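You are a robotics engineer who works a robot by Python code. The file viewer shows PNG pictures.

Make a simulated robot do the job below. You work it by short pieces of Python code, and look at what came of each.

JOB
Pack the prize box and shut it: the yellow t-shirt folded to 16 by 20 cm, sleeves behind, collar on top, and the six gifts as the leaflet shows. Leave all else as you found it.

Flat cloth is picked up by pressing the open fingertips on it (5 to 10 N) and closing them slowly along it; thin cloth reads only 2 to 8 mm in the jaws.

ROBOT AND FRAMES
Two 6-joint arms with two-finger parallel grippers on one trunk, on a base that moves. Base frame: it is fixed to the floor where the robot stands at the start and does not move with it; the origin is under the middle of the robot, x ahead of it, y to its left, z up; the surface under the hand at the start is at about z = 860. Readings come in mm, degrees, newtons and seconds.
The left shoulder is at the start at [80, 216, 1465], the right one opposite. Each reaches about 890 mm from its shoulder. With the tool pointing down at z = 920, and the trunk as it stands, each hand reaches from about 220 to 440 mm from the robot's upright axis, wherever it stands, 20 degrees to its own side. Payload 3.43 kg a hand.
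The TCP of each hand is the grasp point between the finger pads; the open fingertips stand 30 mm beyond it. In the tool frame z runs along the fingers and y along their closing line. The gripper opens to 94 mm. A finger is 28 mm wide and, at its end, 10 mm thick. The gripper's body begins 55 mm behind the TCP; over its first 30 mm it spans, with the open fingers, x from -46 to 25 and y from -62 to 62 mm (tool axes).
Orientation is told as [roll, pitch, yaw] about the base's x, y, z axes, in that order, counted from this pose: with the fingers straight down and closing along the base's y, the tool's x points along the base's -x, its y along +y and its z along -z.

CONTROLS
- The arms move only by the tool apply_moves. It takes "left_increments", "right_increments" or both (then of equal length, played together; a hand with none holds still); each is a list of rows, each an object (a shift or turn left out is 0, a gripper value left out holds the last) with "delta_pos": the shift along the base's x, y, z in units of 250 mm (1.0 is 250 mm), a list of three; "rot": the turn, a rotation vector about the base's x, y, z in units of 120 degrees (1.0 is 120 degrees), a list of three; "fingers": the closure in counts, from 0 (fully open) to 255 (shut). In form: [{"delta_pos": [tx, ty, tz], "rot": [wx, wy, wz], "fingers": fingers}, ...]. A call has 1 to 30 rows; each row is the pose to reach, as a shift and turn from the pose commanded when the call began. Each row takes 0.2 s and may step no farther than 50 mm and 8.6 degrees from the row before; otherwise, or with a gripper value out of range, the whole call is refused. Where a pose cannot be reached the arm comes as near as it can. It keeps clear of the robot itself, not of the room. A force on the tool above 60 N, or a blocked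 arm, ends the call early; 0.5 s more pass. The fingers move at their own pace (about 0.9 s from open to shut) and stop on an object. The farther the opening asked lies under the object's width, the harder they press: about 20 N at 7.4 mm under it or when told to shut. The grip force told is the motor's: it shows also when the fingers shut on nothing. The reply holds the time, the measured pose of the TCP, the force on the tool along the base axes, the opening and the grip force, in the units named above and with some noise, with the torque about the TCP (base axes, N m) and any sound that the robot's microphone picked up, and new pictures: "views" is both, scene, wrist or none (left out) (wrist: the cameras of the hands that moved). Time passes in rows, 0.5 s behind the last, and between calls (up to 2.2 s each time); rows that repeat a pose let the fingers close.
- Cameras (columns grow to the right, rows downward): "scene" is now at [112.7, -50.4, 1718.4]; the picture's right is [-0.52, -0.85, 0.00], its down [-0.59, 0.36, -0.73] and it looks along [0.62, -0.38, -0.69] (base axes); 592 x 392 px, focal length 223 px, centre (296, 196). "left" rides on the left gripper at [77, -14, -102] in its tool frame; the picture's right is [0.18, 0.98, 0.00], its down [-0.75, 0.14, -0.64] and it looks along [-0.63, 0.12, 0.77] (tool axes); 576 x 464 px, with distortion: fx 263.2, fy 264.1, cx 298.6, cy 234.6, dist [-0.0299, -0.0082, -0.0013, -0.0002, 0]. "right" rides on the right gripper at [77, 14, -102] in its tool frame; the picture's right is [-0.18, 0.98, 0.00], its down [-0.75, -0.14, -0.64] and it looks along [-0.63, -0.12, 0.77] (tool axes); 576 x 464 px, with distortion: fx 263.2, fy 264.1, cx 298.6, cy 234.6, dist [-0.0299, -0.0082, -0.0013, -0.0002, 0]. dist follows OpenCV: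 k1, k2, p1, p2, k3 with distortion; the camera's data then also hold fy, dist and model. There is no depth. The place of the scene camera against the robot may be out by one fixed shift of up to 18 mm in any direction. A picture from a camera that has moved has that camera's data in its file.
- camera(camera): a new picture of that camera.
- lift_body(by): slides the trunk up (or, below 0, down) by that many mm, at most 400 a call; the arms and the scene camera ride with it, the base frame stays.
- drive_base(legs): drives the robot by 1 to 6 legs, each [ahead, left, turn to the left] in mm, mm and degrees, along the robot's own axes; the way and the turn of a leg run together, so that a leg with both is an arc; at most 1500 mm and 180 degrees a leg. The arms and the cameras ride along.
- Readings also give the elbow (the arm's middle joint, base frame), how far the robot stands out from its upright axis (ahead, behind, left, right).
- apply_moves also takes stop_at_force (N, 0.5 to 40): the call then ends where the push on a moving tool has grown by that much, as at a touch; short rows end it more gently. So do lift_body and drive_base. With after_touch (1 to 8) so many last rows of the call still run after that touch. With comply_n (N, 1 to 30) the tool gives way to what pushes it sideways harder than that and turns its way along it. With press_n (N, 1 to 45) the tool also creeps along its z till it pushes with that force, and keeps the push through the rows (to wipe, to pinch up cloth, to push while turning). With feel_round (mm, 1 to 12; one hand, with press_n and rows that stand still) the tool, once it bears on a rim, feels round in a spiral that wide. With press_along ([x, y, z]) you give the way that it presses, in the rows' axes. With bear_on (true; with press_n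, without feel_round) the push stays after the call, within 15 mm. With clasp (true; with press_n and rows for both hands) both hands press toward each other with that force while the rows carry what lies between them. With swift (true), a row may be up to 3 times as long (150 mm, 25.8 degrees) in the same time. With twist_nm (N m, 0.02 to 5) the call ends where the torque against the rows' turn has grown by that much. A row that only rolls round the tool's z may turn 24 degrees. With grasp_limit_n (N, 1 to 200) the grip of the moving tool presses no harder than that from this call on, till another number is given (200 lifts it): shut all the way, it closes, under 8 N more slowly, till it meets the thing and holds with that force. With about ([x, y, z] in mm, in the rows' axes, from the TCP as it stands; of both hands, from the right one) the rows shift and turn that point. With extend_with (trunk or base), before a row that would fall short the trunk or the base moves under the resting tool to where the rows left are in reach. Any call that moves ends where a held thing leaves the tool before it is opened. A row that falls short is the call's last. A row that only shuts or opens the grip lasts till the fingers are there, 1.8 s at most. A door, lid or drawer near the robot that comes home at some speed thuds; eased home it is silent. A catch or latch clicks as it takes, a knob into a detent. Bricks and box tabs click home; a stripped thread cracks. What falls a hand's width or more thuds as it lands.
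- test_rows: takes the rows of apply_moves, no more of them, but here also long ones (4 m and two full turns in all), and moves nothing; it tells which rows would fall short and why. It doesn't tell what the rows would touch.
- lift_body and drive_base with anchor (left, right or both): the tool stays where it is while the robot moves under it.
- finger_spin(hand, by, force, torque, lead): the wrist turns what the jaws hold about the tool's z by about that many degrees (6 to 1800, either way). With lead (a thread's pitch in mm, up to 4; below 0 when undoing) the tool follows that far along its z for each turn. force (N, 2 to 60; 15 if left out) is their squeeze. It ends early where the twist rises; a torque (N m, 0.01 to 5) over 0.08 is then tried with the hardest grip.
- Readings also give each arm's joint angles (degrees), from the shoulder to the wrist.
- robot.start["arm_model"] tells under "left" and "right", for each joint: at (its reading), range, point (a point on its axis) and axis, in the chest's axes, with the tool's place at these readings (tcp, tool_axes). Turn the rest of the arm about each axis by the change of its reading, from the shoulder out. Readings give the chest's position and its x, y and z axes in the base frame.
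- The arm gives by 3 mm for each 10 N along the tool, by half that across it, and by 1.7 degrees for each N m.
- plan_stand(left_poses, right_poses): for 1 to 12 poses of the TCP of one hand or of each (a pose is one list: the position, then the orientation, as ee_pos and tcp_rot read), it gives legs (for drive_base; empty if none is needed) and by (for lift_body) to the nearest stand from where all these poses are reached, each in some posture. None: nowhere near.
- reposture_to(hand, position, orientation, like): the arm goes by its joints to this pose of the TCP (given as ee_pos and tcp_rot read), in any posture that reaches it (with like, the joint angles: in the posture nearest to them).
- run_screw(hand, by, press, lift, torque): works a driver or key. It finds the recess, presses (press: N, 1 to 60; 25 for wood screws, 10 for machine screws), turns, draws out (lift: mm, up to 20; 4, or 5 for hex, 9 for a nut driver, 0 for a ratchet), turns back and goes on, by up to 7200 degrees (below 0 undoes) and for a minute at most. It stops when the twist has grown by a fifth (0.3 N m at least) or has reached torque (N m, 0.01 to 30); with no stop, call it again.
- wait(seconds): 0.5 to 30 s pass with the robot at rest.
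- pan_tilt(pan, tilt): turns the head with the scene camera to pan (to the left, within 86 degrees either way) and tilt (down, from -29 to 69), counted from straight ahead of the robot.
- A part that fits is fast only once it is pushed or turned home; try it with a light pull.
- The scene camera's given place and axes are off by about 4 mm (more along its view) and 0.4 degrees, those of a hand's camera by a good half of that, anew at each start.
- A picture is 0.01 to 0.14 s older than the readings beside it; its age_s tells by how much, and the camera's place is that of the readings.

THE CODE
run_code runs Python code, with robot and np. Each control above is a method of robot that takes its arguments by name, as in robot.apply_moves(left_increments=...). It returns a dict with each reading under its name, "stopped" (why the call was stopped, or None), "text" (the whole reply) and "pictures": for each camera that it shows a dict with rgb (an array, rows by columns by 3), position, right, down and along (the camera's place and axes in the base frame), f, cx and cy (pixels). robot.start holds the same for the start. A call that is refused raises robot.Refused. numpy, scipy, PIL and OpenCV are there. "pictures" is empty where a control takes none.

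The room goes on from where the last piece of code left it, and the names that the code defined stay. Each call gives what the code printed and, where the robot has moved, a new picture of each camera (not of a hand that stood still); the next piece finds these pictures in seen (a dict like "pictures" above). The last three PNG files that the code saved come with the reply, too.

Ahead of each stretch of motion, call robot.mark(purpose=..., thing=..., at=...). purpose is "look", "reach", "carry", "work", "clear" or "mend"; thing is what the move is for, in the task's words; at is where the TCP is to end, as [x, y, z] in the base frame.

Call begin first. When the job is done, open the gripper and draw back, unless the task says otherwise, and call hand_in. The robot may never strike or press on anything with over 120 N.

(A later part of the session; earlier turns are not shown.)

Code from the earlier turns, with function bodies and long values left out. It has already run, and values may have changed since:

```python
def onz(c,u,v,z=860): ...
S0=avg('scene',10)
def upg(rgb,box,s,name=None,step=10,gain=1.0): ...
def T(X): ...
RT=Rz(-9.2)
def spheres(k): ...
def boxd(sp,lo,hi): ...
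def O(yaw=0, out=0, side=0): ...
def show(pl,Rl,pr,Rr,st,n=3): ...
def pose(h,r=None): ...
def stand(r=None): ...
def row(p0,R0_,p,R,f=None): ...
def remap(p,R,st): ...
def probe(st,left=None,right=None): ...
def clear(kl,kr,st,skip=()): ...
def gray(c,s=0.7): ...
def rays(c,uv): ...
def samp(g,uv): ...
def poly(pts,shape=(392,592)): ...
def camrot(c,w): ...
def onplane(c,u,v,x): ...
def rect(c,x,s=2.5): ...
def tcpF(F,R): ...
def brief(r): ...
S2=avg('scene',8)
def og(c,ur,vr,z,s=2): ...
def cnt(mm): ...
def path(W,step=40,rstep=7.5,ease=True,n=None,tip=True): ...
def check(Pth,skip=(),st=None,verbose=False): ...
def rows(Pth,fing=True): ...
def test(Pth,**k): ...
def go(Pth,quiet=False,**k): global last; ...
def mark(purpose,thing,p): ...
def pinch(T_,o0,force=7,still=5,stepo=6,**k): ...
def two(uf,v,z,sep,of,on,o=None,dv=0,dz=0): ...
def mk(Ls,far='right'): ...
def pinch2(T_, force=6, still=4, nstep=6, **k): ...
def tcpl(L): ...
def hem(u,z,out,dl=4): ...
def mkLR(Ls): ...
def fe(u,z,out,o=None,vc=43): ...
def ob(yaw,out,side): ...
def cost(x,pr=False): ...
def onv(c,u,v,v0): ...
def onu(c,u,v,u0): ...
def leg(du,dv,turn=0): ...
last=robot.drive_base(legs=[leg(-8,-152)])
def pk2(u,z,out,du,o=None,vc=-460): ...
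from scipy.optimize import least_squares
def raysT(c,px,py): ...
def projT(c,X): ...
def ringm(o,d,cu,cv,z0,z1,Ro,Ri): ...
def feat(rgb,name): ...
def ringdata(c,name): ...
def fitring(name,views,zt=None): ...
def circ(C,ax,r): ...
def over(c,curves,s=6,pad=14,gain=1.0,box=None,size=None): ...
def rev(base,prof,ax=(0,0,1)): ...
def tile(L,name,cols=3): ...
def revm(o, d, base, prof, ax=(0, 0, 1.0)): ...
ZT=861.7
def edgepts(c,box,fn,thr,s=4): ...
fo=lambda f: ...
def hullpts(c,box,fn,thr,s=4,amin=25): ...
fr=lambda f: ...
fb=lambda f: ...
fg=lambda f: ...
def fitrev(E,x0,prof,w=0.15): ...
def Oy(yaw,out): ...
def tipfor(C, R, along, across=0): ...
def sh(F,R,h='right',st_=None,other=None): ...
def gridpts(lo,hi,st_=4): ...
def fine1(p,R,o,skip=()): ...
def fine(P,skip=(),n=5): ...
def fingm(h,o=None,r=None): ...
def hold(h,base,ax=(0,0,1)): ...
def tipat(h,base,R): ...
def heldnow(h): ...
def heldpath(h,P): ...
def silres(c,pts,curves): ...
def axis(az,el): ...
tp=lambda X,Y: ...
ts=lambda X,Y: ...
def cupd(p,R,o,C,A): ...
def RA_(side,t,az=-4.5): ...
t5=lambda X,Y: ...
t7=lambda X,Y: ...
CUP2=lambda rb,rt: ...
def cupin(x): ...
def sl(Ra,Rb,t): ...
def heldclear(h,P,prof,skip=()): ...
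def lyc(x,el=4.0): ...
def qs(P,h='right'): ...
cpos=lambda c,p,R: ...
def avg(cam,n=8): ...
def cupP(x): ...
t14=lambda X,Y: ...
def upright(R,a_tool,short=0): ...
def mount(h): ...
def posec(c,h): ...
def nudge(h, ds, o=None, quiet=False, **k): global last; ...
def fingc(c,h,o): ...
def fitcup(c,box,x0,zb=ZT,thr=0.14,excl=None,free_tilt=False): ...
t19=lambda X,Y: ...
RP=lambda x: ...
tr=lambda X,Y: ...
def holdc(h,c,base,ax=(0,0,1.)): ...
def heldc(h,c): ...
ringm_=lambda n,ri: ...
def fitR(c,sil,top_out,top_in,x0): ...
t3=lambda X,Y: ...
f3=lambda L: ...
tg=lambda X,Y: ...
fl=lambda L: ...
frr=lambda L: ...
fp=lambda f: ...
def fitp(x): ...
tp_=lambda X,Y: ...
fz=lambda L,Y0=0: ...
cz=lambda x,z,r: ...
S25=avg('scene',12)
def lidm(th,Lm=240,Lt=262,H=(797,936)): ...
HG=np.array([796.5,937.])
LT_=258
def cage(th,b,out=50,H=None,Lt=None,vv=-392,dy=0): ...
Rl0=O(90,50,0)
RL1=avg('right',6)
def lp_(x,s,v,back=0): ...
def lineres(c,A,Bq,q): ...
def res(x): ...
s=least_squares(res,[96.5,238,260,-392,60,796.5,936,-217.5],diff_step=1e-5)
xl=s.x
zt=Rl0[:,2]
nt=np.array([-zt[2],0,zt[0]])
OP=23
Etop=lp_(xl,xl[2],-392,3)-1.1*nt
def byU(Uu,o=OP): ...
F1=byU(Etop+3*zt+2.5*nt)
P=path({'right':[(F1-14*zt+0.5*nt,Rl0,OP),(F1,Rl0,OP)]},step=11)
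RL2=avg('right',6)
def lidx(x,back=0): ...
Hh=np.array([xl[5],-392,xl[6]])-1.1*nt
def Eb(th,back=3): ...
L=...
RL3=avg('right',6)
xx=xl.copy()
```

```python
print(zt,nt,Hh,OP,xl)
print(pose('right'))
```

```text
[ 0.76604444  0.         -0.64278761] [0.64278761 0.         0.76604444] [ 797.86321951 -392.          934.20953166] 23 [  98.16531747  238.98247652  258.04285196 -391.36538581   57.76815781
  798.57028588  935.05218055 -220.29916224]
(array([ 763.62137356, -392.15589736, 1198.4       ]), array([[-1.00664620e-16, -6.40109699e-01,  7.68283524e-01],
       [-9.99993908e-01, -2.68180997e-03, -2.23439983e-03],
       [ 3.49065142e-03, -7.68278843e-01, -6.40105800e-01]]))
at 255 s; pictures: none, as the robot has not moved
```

```python
cR=avg('right',4); cS=avg('scene',4)
from PIL import Image
Image.fromarray(cR['rgb'].astype(np.uint8)).resize((1152,928),Image.LANCZOS).save('r.png')
Image.fromarray(cS['rgb'].astype(np.uint8)).resize((1480,980),Image.LANCZOS).save('s.png')
print(HG,LT_)
H2=Hh[[0,2]]+[0,1.5]
for th in (87,82,75,70,65,60,55,50,45,40,30,20,10,4,0):
    t1=byU(Eb(th)+5*zt); t2=byU(Eb(th)+13*zt)
    try: t3=cage(th,14,H=H2)[0]
    except Exception as e: t3=e
    print(th,t1.round(1),t2.round(1),np.round(t3,1))
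```

```text
[796.5 937. ] 258
87 [ 783.8 -392.  1180. ] [ 789.9 -392.  1174.8] [ 790.3 -392.  1178.6]
82 [ 761.4 -392.  1178.1] [ 767.5 -392.  1173. ] [ 768.6 -392.  1177.4]
75 [ 730.4 -392.  1172.2] [ 736.6 -392.  1167. ] [ 738.7 -392.  1172.2]
70 [ 708.9 -392.  1165.7] [ 715.  -392.  1160.5] [ 717.7 -392.  1166.1]
65 [ 688.  -392.  1157.3] [ 694.1 -392.  1152.1] [ 697.5 -392.  1158. ]
60 [ 667.9 -392.  1147.1] [ 674. -392. 1142.] [ 678.  -392.  1148.2]
55 [ 648.8 -392.  1135.2] [ 654.9 -392.  1130.1] [ 659.4 -392.  1136.6]
50 [ 630.8 -392.  1121.8] [ 636.9 -392.  1116.6] [ 642.  -392.  1123.4]
45 [ 614.  -392.  1106.7] [ 620.1 -392.  1101.6] [ 625.8 -392.  1108.7]
40 [ 598.6 -392.  1090.3] [ 604.7 -392.  1085.2] [ 610.9 -392.  1092.5]
30 [ 572.4 -392.  1053.8] [ 578.5 -392.  1048.6] [ 585.9 -392.  1056.7]
20 [ 552.9 -392.  1013.2] [ 559.  -392.  1008.1] [ 567.8 -392.  1016.9]
10 [ 540.7 -392.   969.9] [ 546.9 -392.   964.8] [ 557.1 -392.   974.6]
4 [ 537.1 -392.   943.2] [ 543.3 -392.   938. ] [ 554.5 -392.   948.6]
0 [ 536.3 -392.   925.2] [ 542.4 -392.   920. ] [ 554.4 -392.   931.2]
at 255 s; pictures: r.png, s.png
```

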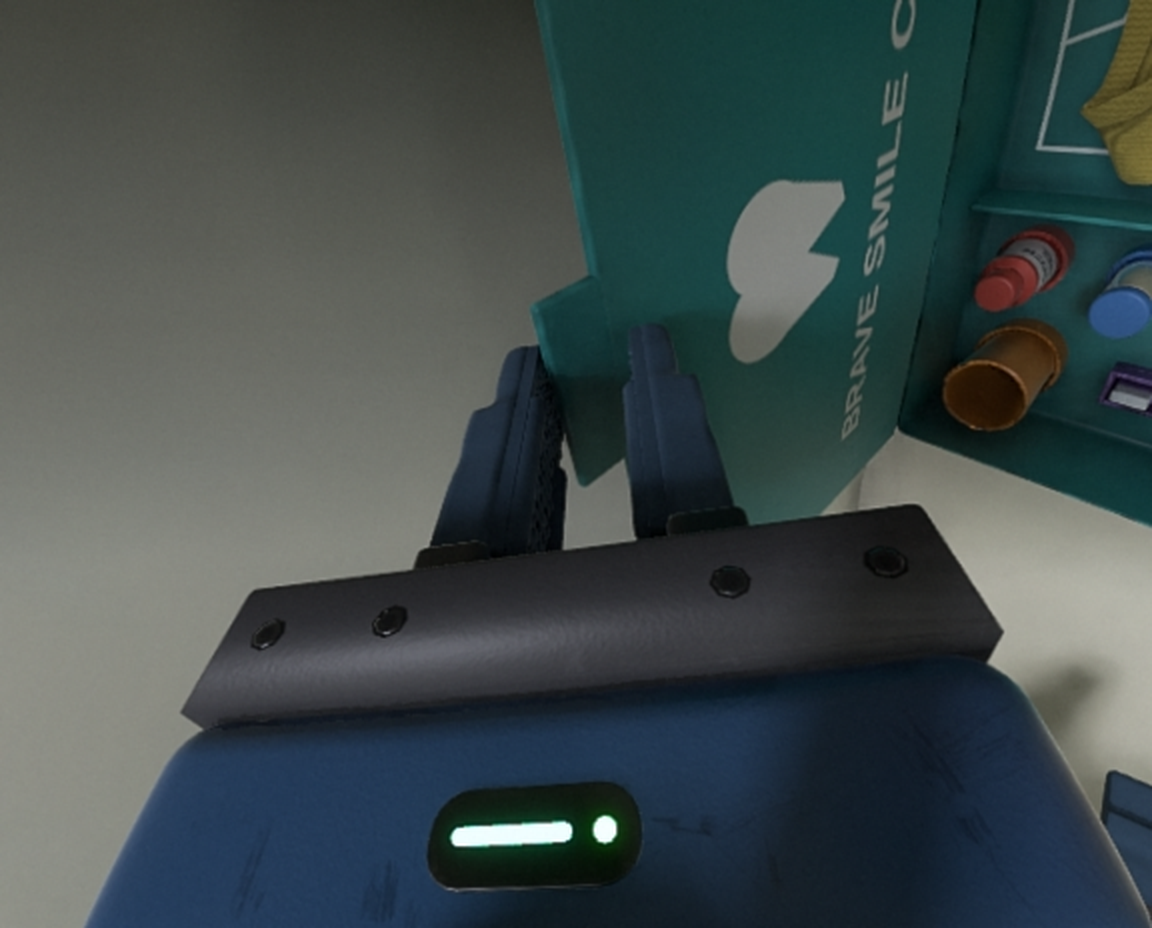

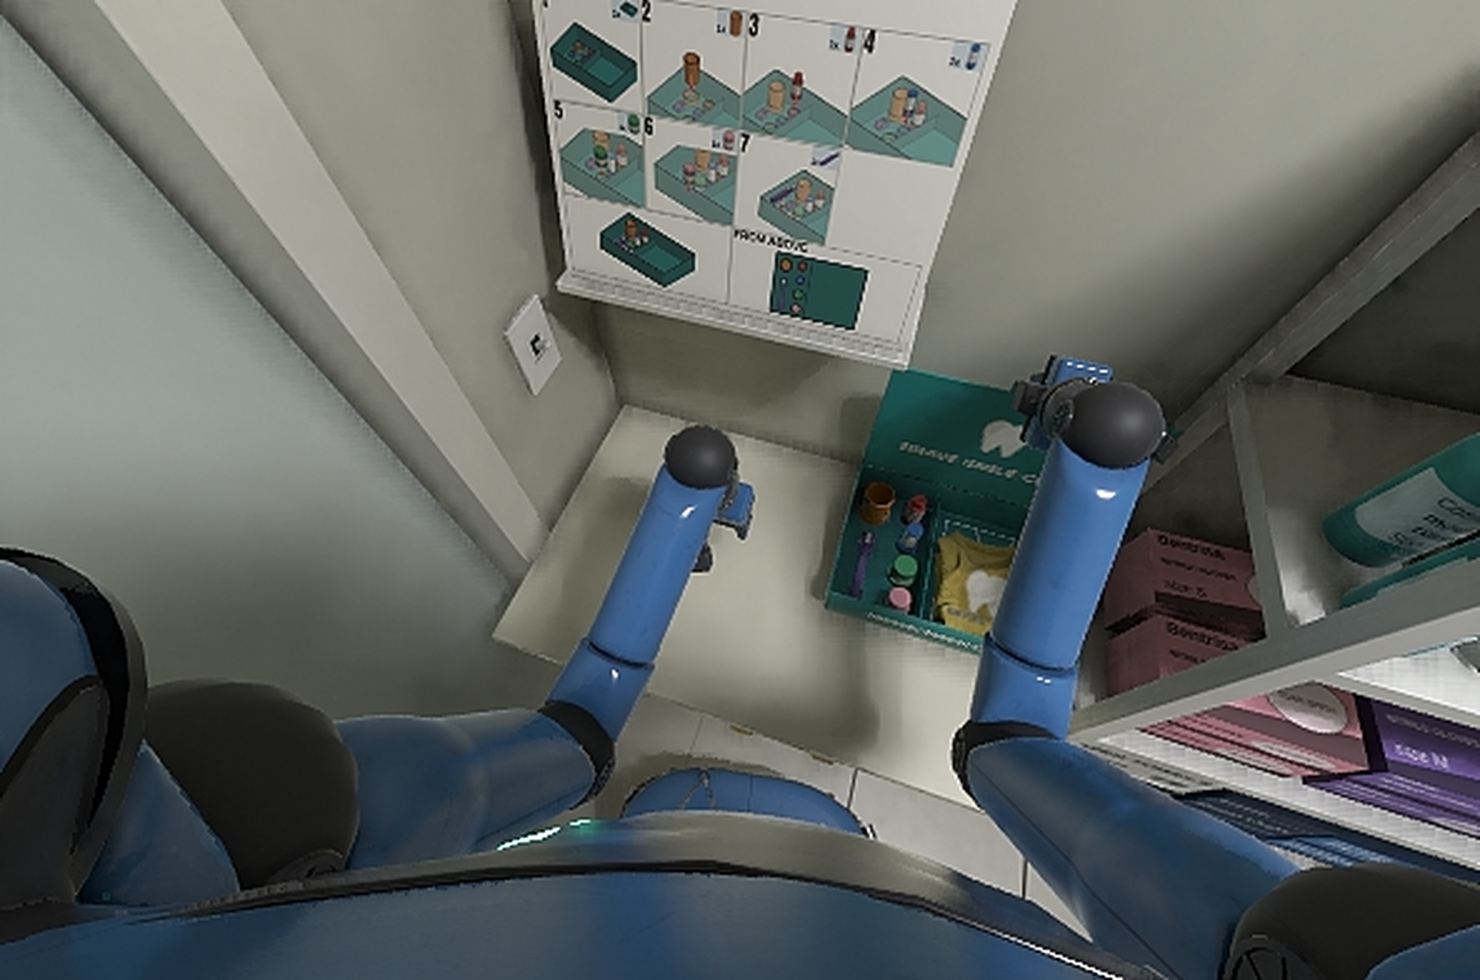

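```python
def lidtip(th):
    b=np.interp(th,[55,82,87],[13,7,5.3]); t1=byU(Eb(th)+b*zt)+np.array([2.7,0,-0.6])*np.interp(th,[70,87],[0,1])
    t3=cage(th,14.3,H=H2)[0]; w=np.interp(th,[52,76],[1,0])
    return (1-w)*t1+w*t3
ths=[85.5,83,79.5,75.5,71,66,61,56,51,46,41,36,31,26,21.5,17.5,14,11.5,10]
Lp=[(lidtip(t),Rl0,OP) for t in ths]
p0=pose('right')[0]+30*zt
for t,(q,_,_) in zip(ths,Lp):
    # bite if the lid lies on the upper / lower finger
    out=[]
    for side in (1,-1):
        for a in np.arange(t+side*-6,t+side*12,side*0.02):
            d=np.array([-np.cos(np.radians(a)),0,np.sin(np.radians(a))]); n=np.array([d[2],0,-d[0]])
            S=np.array([Hh+r*d+(3 if side>0 else 0)*n for r in np.linspace(220,258,77)])-q
            ins=S[S@zt<0]
            if len(ins) and (side*(ins@nt)).max()>=OP/2 and side*(a-t)>-5.9: out.append((round(a,1),round(-(S[-1]@zt),1))); break
            if not len(ins) and side*(a-t)>0: out.append('free'); break
    print(t,q.round(1),round(np.linalg.norm(q-p0),1),out); p0=q
P={'right':tcpl(Lp)}
check(P,skip=('lid1','lid2','lid3'))
print(robot.test_rows(**rows(P))['text'][:400])
```

```text
85.5 [ 780.1 -392.  1178.6] 6.5 [(np.float64(85.9), np.float64(6.8)), (np.float64(83.9), np.float64(15.3))]
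83 [ 769.2 -392.  1177.1] 11.1 [(np.float64(83.3), np.float64(7.5)), (np.float64(81.2), np.float64(16.0))]
79.5 [ 753.7 -392.  1174.4] 15.7 [(np.float64(79.7), np.float64(8.3)), (np.float64(77.4), np.float64(16.7))]
75.5 [ 736.2 -392.  1170.4] 18.0 [(np.float64(75.7), np.float64(8.9)), (np.float64(73.1), np.float64(17.2))]
71 [ 717.8 -392.  1164.8] 19.2 [(np.float64(71.3), np.float64(9.2)), (np.float64(68.5), np.float64(17.3))]
66 [ 698.6 -392.  1157.2] 20.7 [(np.float64(66.7), np.float64(9.8)), (np.float64(63.5), np.float64(17.2))]
61 [ 680.1 -392.  1148.2] 20.6 [(np.float64(62.1), np.float64(10.2)), (np.float64(58.6), np.float64(16.8))]
56 [ 662.4 -392.  1137.8] 20.5 [(np.float64(57.5), np.float64(10.5)), (np.float64(53.7), np.float64(16.0))]
51 [ 645.6 -392.  1126. ] 20.6 [(np.float64(52.9), np.float64(10.9)), (np.float64(48.9), np.float64(15.0))]
46 [ 629.1 -392.  1111.5] 21.9 [(np.float64(48.0), np.float64(11.8)), (np.float64(43.7), np.float64(14.2))]
41 [ 614.  -392.  1095.7] 21.9 [(np.float64(43.1), np.float64(12.8)), (np.float64(38.7), np.float64(13.3))]
36 [ 600.4 -392.  1078.5] 21.9 [(np.float64(38.2), np.float64(13.9)), (np.float64(33.8), np.float64(12.5))]
31 [ 588.4 -392.  1060.3] 21.9 [(np.float64(33.0), np.float64(15.0)), (np.float64(28.9), np.float64(11.7))]
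26 [ 578.1 -392.  1041. ] 21.9 [(np.float64(27.9), np.float64(15.9)), (np.float64(24.0), np.float64(11.0))]
21.5 [ 570.3 -392.  1022.9] 19.7 [(np.float64(23.2), np.float64(16.5)), (np.float64(19.6), np.float64(10.5))]
17.5 [ 564.7 -392.  1006.4] 17.5 [(np.float64(19.0), np.float64(17.0)), (np.float64(15.7), np.float64(10.1))]
14 [ 560.7 -392.   991.6] 15.3 [(np.float64(15.4), np.float64(17.3)), (np.float64(12.3), np.float64(9.8))]
11.5 [ 558.5 -392.   980.9] 10.9 [(np.float64(12.8), np.float64(17.4)), (np.float64(9.8), np.float64(9.7))]
10 [ 557.4 -392.   974.5] 6.5 [(np.float64(11.2), np.float64(17.5)), (np.float64(8.4), np.float64(9.6))]
rows 19 margins {'right': (np.float64(5.3), 9, [3.0, -16.0, 0.0, 142.0, -5.0, -76.0, -84.0])} jump 5 [('r-back', (65, 0)), ('r-board', (74, 0)), ('r-post', (76, 8)), ('l-chest', (79, 18))]
every row is in reach
at 255 s; pictures: scene
```

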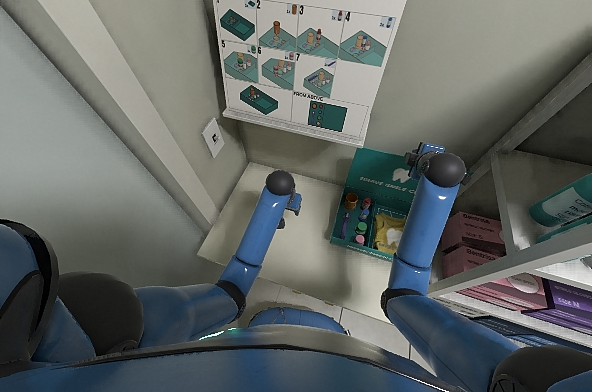

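```python
mark('work','prize box lid',tcpl([(cage(0,14.3,H=H2)[0],Rl0,OP)])[0][0])
go(P)
print(last['text'][:900])
cR=avg('right',4); cS=avg('scene',4)
Image.fromarray(cR['rgb'].astype(np.uint8)).resize((1152,928),Image.LANCZOS).save('r.png')
Image.fromarray(cS['rgb'].astype(np.uint8)[130:300,290:470]).resize((1080,1020),Image.LANCZOS).save('s.png')
```

```text
t=259.0 stopped=None stand=[ 120.2 -217.6    9.4 1464.4]
 left: tcp [ 583.7  -41.1 1014.5] tip [590.  -41.  985.2] rpyT [  0.2 -12.2   0.3] F [2.0, -1.0, -0.5] open 59.2 grip 0.0 q [-17.3, 6.7, 0.0, 109.3, -1.9, -104.0, 7.3]
 right: tcp [ 534.4 -392.   993.5] tip [ 557.4 -391.9  974.2] rpyT [-50.   -0.3  90. ] F [2.8, 0.8, 0.1] open 23.2 grip 0.6 q [0.1, -34.6, 0.0, 127.7, -10.4, -44.0, -76.0]
 right joints allow a turn about the tool's z of: [250.0, -90.0]
time_s: 259.0
left_ee_pos: [569.6, -133.9, 1014.5]
left_tcp_rot: [0.2, -12.2, -8.9]
left_ft_force: [2.0, -1.0, -0.5]
left_wrist_torque: [0.28, 0.34, 0.15]
left_opening: 59.2
left_finger_force: 0.0
left_joint angles: [-17.3, 6.7, 0.0, 109.3, -1.9, -104.0, 7.3]
left_elbow: [238.0, -41.0, 1109.0]
right_ee_pos: [464.9, -472.4, 993.5]
right_tcp_rot: [-50.0, -0.3, 80.8]
right_ft_force: [2.8, 0.8, 0.1]
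right_wrist_torque: [0.13, 0.45, -0.04]
right_opening: 23.2
right_finger_force: 0.6
right_joint angles: [0.1, -34.6, 0.0, 127.7, -10.4, -44.0, -76.0]
right_elbow: [-9.0, -450.0, 1145.0]
right joints allow a turn about the tool's z of: [250.0, -90.0]
trunk travel left (down, up): [-796.0, 44.0]
robot x, y, heading: [82.9, -234.8, 0.2]
stands out: [520.0, 380.0, 380.0, 380.0]
chest position: [83.9, -234.0, 1464.4]
chest axes: [[1.0, 0.0085, 0.0], [-0.0085, 1.0, 0.0], [0.0, 0.0, 1.0]]
head pan, tilt
at 259 s; pictures: scene, right, r.png, s.png
```

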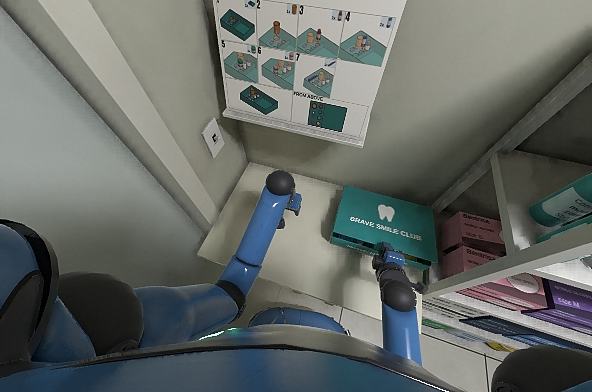

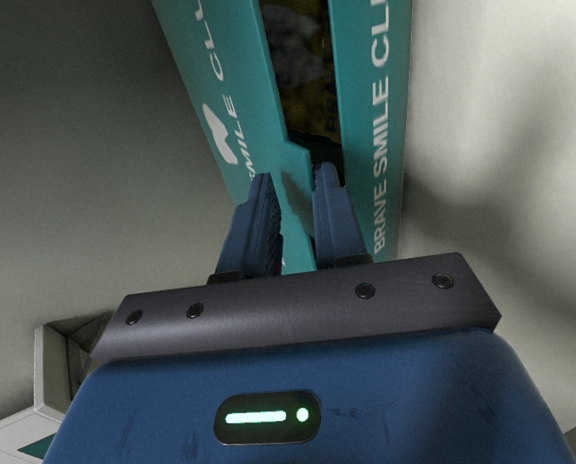

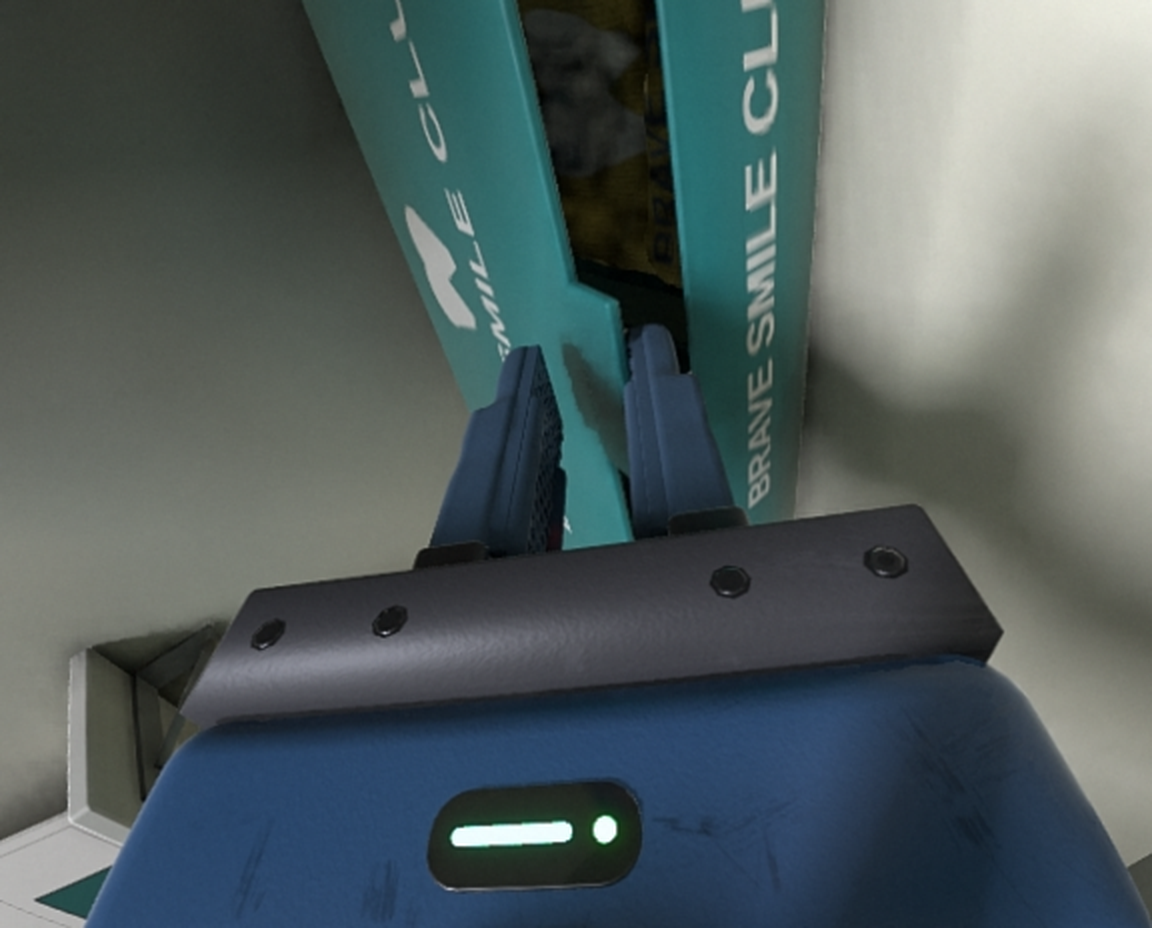

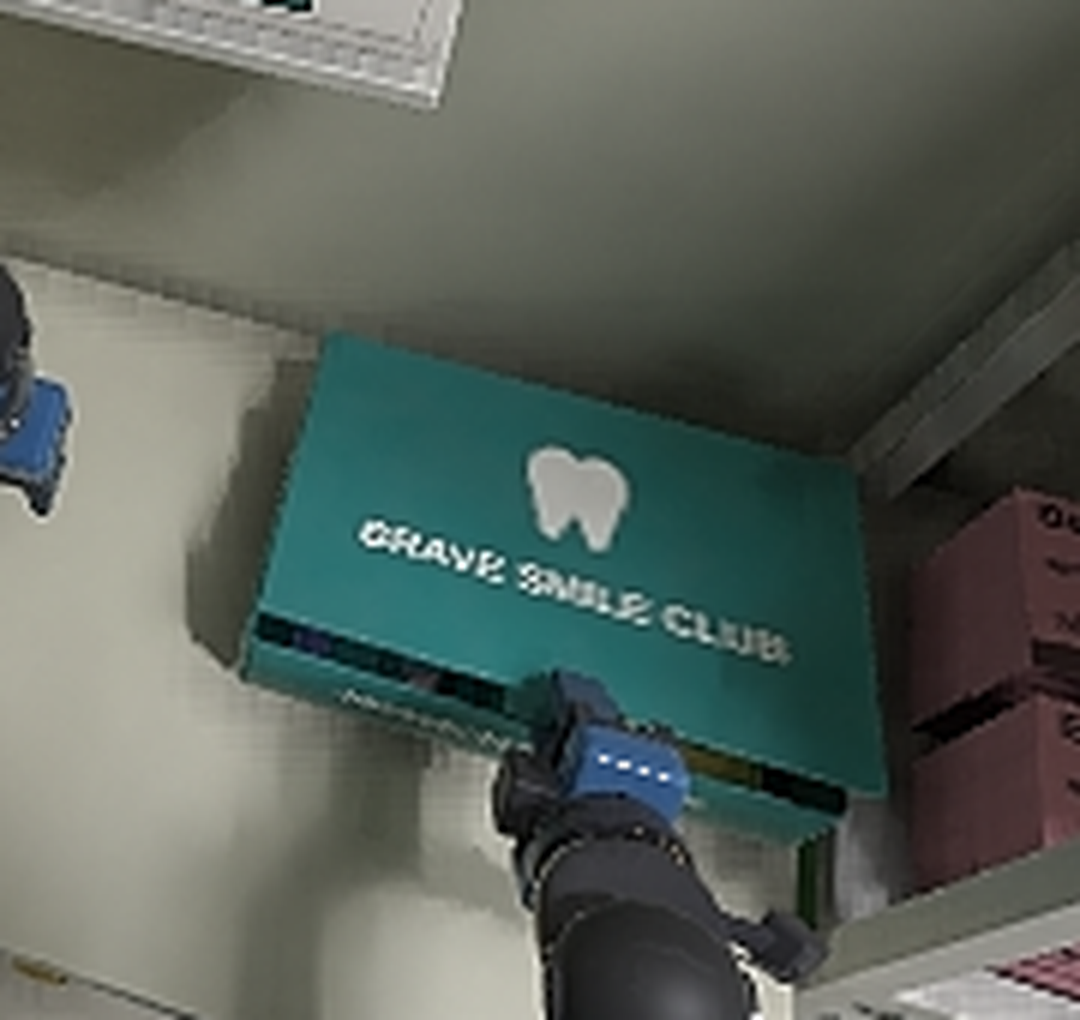

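```python
tips=[(556.3,966),(555.7,957),(555.4,948),(555.4,940),(555.5,934),(555.6,931),(555.7,928.5),(555.7,926),(555.7,924)]
P={'right':tcpl([(np.array([u,-392,z]),Rl0,OP) for u,z in tips])}
check(P,skip=('lid1','lid2','lid3'))
print(robot.test_rows(**rows(P))['text'][:200])
go(P,stop_at_force=7)
print([l for l in last['text'].split('\n') if any(k in l.lower() for k in ('sound','heard','click','thud','stop','microphone'))])
cR=avg('right',4); cS=avg('scene',4)
Image.fromarray(cR['rgb'].astype(np.uint8)).resize((1152,928),Image.LANCZOS).save('r.png')
Image.fromarray(cS['rgb'].astype(np.uint8)[130:300,290:470]).resize((1080,1020),Image.LANCZOS).save('s.png')
```

```text
rows 9 margins {'right': (np.float64(20.9), 0, [-1.0, -34.0, 0.0, 126.0, -11.0, -43.0, -75.0])} jump 2 [('r-table', (71, 8)), ('l-chest', (79, 8)), ('r-post', (84, 0)), ('r-chest', (91, 8))]
every row is in reach
t=261.7 stopped=None stand=[ 119.3 -217.4    9.4 1464.5]
 left: tcp [ 583.2  -41.  1014.8] tip [589.5 -40.9 985.5] rpyT [  0.2 -12.3   0.3] F [1.9, -1.1, -0.3] open 59.2 grip 0.0 q [-17.3, 6.7, 0.0, 109.3, -1.9, -103.9, 7.3]
 right: tcp [ 533.1 -391.7  946. ] tip [ 556.2 -391.8  926.9] rpyT [-50.4   0.2  89.9] F [3.0, -0.4, 5.7] open 24.0 grip 2.3 q [-0.6, -33.7, 0.0, 118.4, -13.9, -35.7, -72.2]
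 right joints allow a turn about the tool's z of: [240.0, -100.0]
 heard: click
['heard: click']
at 262 s; pictures: scene, right, r.png, s.png
```

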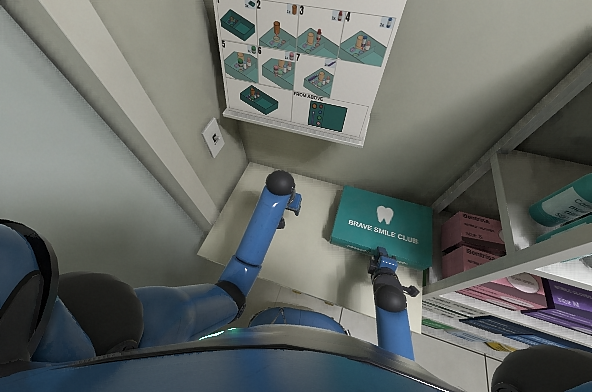

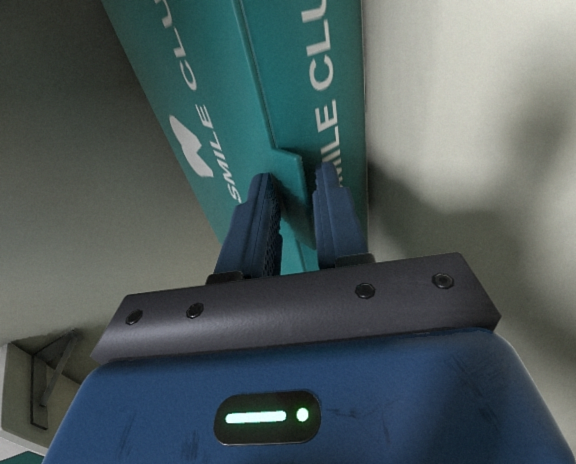

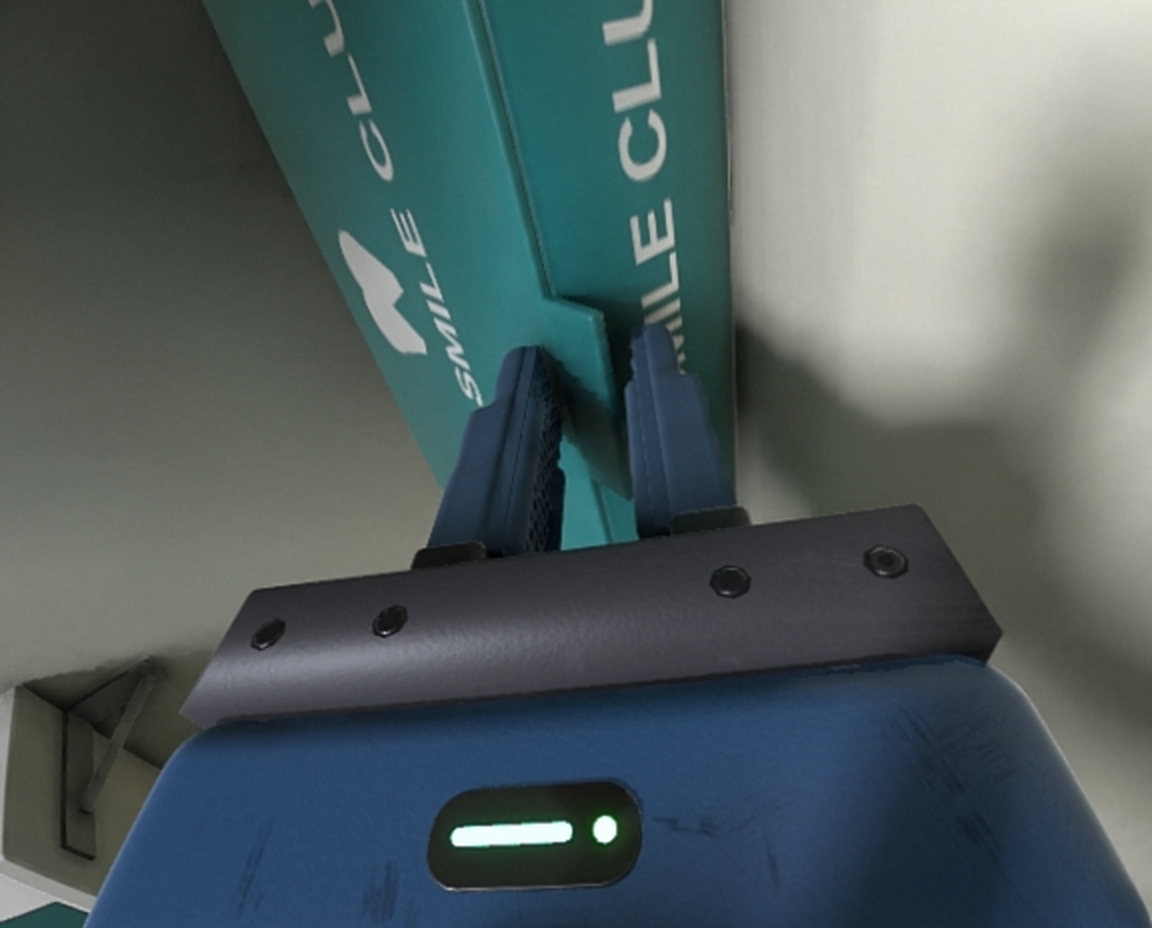

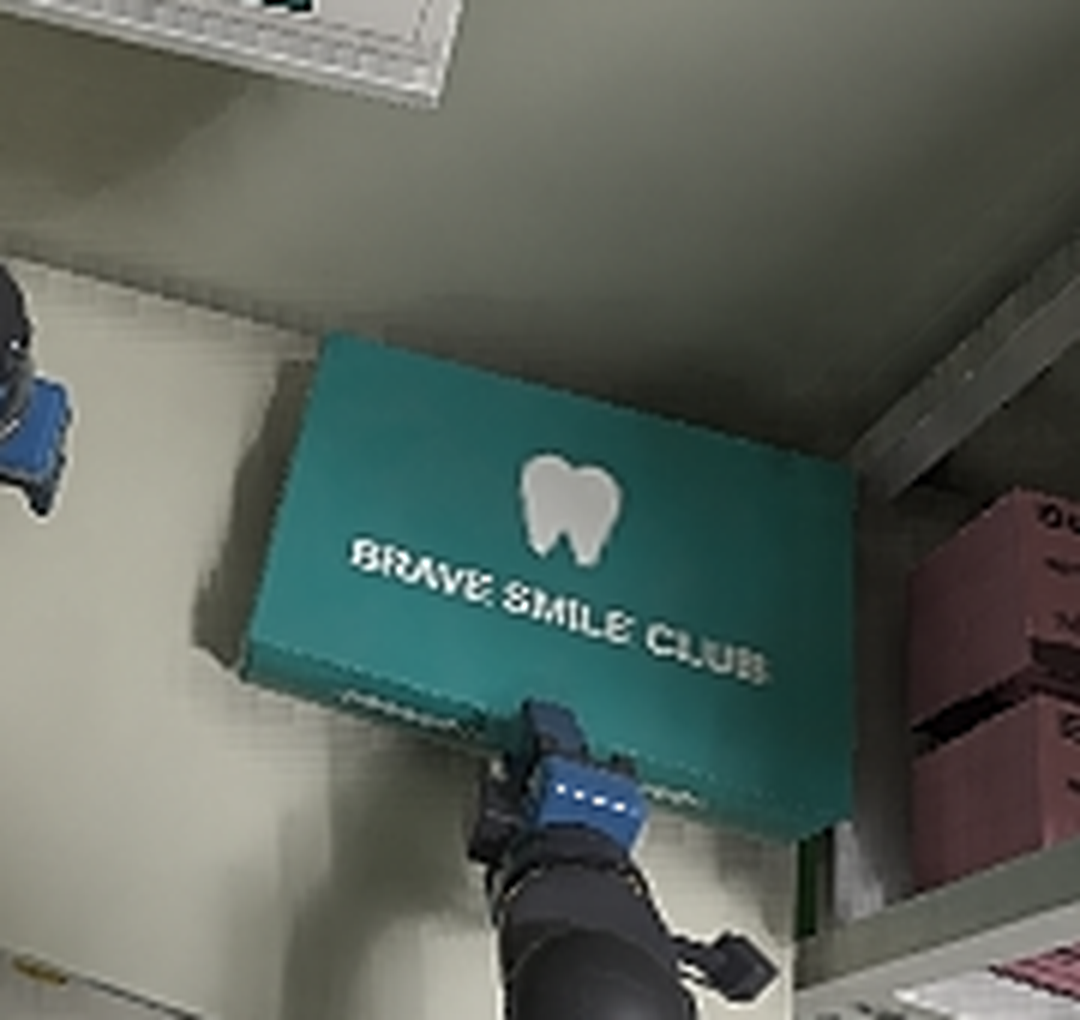

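```python
t0=np.array([555.7,-392,928.5])
ss=[(3,24),(12,34),(28,55),(50,78),(72,94),(88,94),(95,94)]
P={'right':tcpl([(t0-s*zt+np.array([0,0,max(0,s-25)*0.25]),Rl0,o) for s,o in ss])}
check(P,skip=('lid1','lid2','lid3'))
tr=robot.test_rows(**rows(P))['text']; print(tr[:200])
if 'every row is in reach' in tr:
    mark('clear','prize box lid',P['right'][-1][0])
    go(P)
    print([l for l in last['text'].split('\n') if any(k in l.lower() for k in ('sound','heard','click','thud','stop','microphone'))])
    cR=avg('right',4); cS=avg('scene',6); cL=avg('left',4)
    Image.fromarray(cR['rgb'].astype(np.uint8)).resize((1152,928),Image.LANCZOS).save('r.png')
    Image.fromarray(cS['rgb'].astype(np.uint8)).resize((1480,980),Image.LANCZOS).save('s.png')
    Image.fromarray(robot.start['pictures']['scene']['rgb'].astype(np.uint8)).resize((1480,980),Image.LANCZOS).save('s0.png')
```

```text
rows 7 margins {'right': (np.float64(8.9), 6, [-10.0, -48.0, 0.0, 138.0, -22.0, -44.0, -61.0])} jump 5 [('r-table', (78, 0)), ('l-chest', (79, 6)), ('r-post', (85, 0)), ('r-chest', (91, 0))]
every row is in reach
t=263.6 stopped=None stand=[ 120.5 -217.5    9.4 1464.4]
 left: tcp [ 583.9  -41.1 1014.5] tip [590.2 -40.9 985.2] rpyT [  0.2 -12.2   0.3] F [1.5, 0.3, 0.3] open 59.2 grip 0.2 q [-17.3, 6.7, 0.0, 109.3, -1.9, -104.0, 7.3]
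 right: tcp [ 459.9 -392.3 1023.8] tip [ 482.7 -392.2 1004.3] rpyT [-49.4   0.   90.4] F [3.5, 1.1, -1.2] open 94.0 grip 0.0 q [-9.1, -48.1, 0.0, 138.0, -20.3, -43.8, -62.9]
 right joints allow a turn about the tool's z of: [230.0, -110.0]
[]
at 264 s; pictures: scene, right, r.png, s.png, s0.png
```

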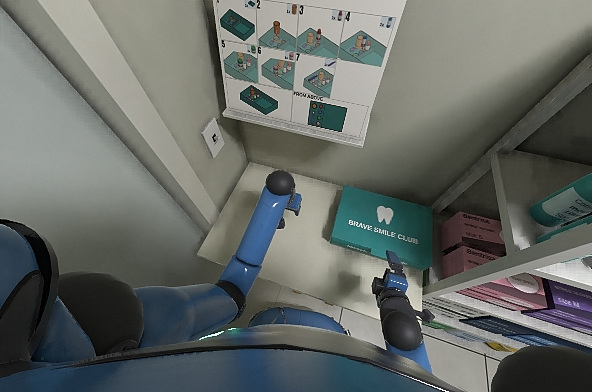

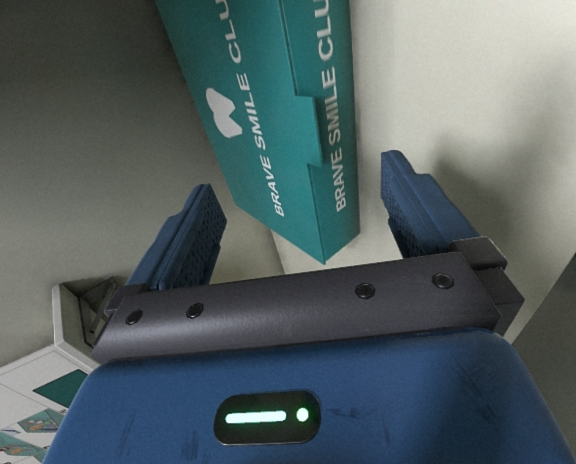

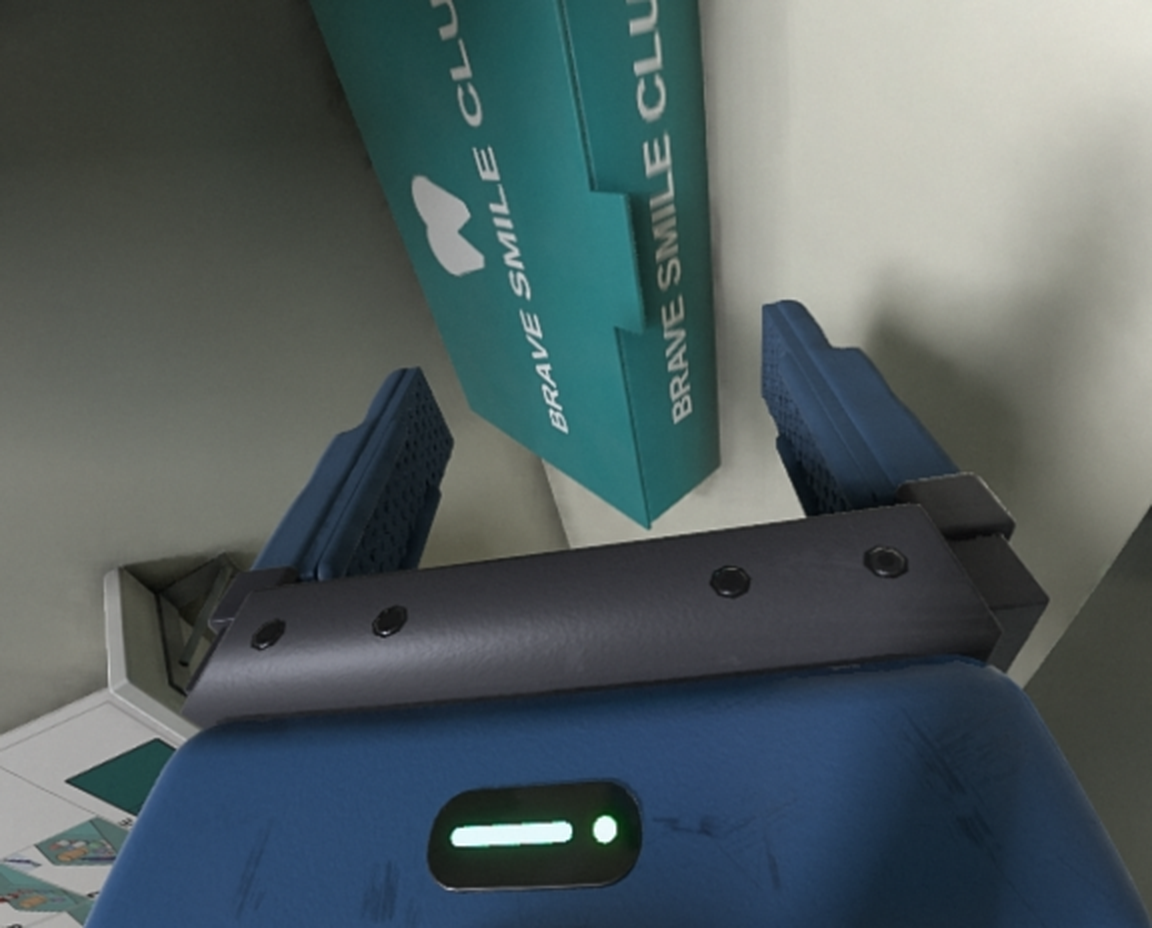

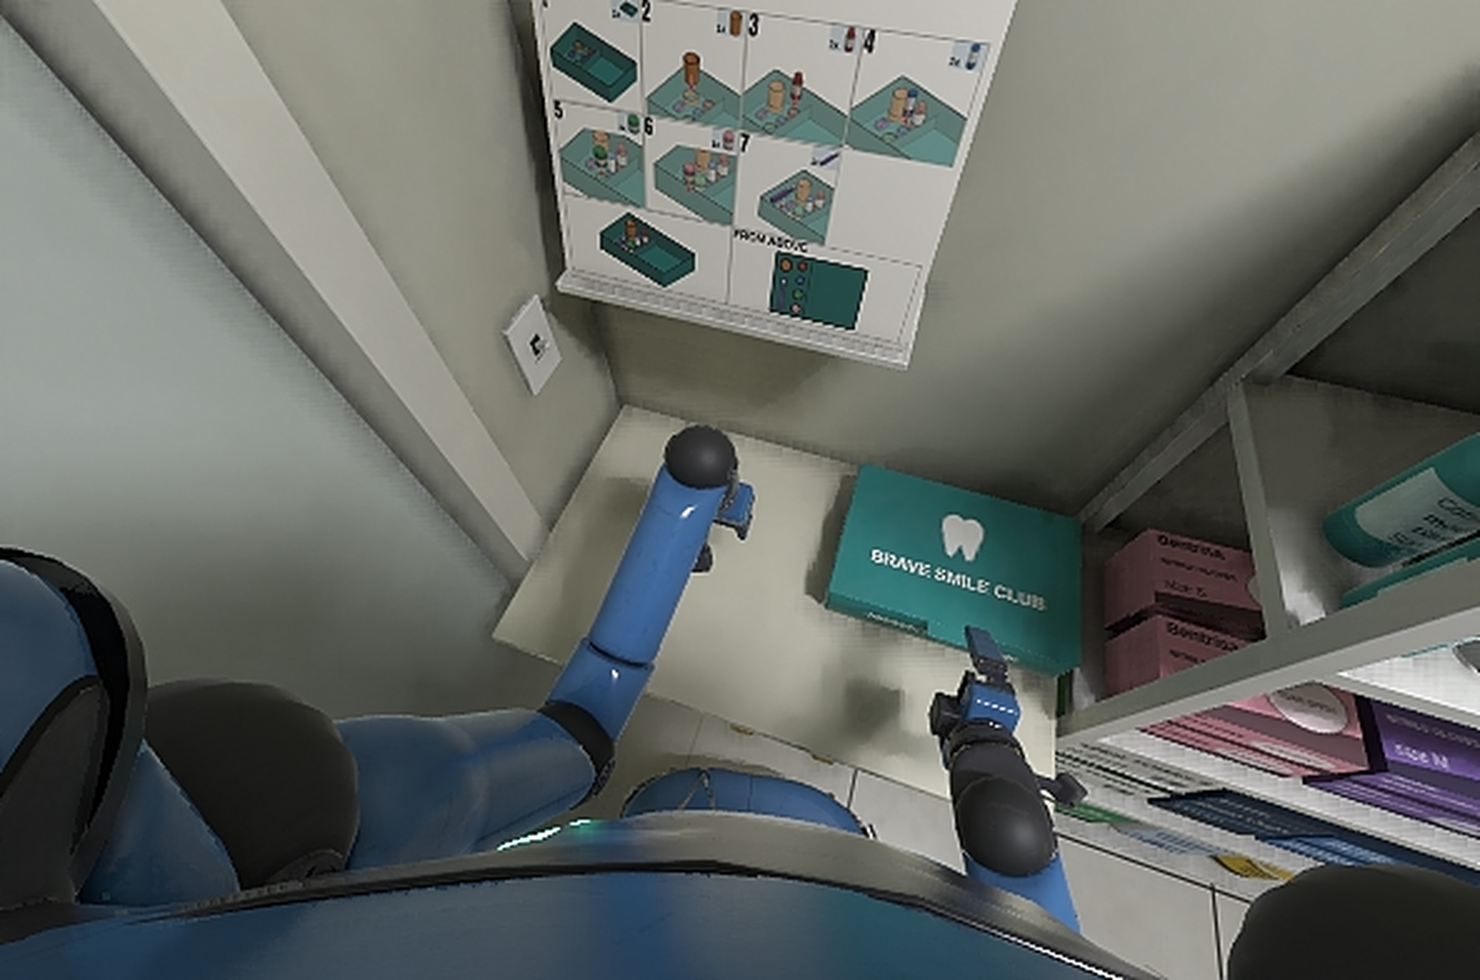

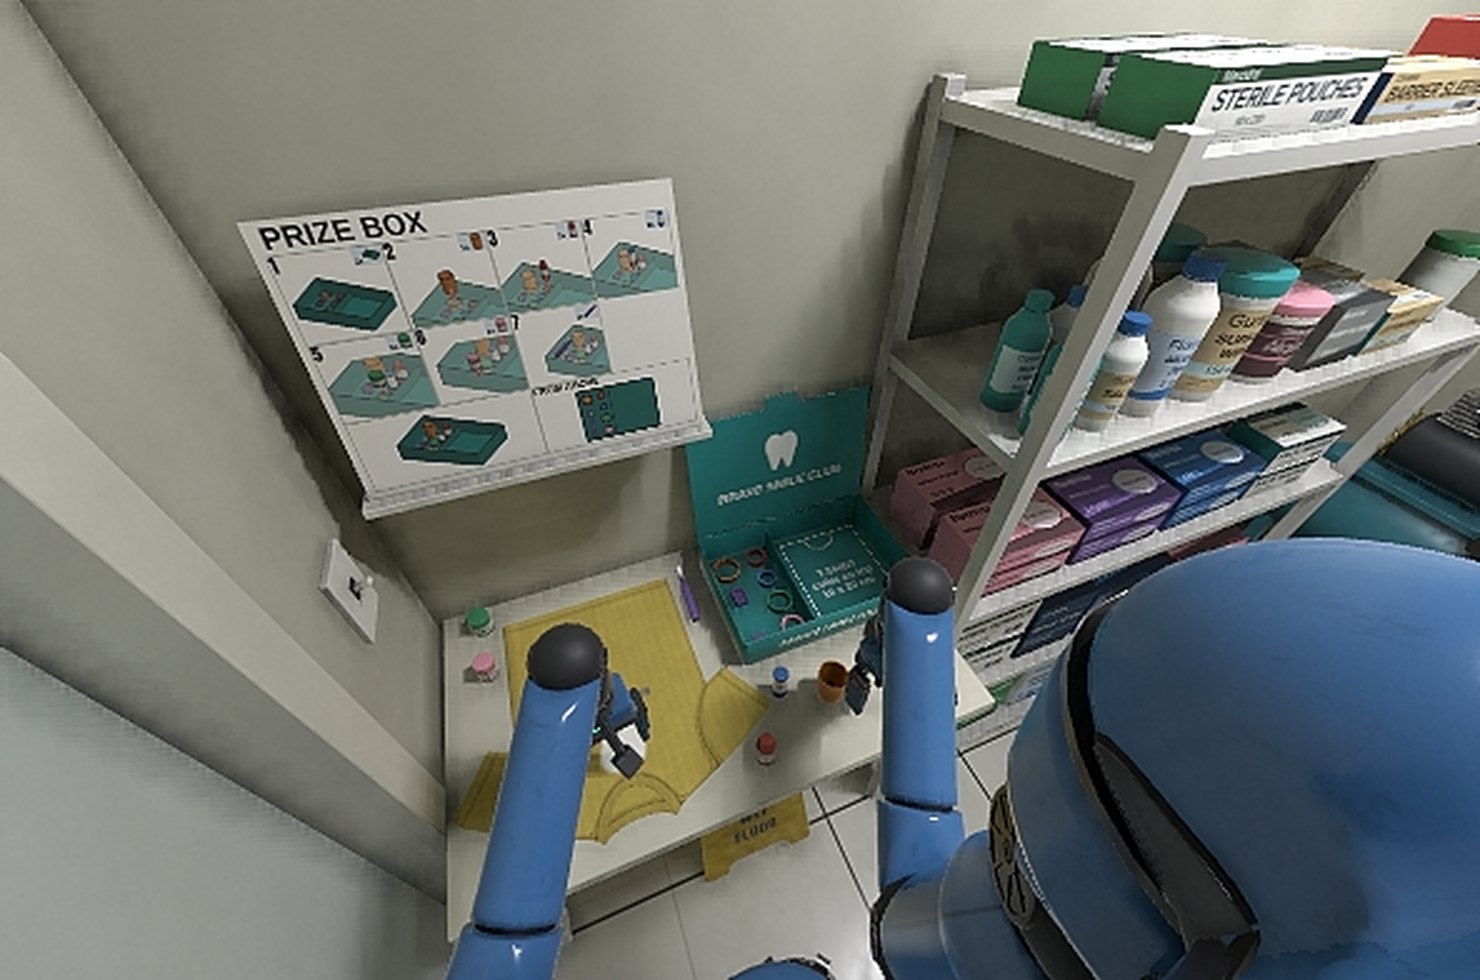

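```python
def ray_(c,px,py):
    d=np.array(c['along'])+np.array(c['right'])*(px-c['cx'])/c['f']+np.array(c['down'])*(py-c['cy'])/c['f']; return np.array(c['position'],float),d
def hit_(c,px,py,z):
    o,d=ray_(c,px,py); return (RT.T@(o+d*(z-o[2])/d[2])).round()
c0=robot.start['pictures']['scene']; c1=robot.camera(camera='scene')['pictures']['scene']
print('sign feet start',hit_(c0,716/2.5,877/2.5,0),hit_(c0,802/2.5,838/2.5,0))
print('sign feet now  ',hit_(c1,741/2.5,733/2.5,0),hit_(c1,822/2.5,760/2.5,0))
print('box front-left foot start',hit_(c0,745/2.5,662/2.5,862),' now',hit_(c1,826/2.5,607/2.5,862))
print('box front-left top start',hit_(c0,741/2.5,642/2.5,935),' now',hit_(c1,829/2.5,594/2.5,938))
print('box back-left top start',hit_(c0,697/2.5,541/2.5,935),' now',hit_(c1,862/2.5,465/2.5,938))
```

```text
sign feet start [ 474. -109.    0.] [ 469. -355.    0.]
sign feet now   [ 468. -114.    0.] [ 470. -347.    0.]
box front-left foot start [ 563. -221.  862.]  now [ 559. -223.  862.]
box front-left top start [ 559. -213.  935.]  now [ 549. -219.  938.]
box back-left top start [ 787. -217.  935.]  now [ 785. -221.  938.]
at 264 s; pictures: none, as the robot has not moved
```

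Request:
hand_in()

```text
Handed in.
```

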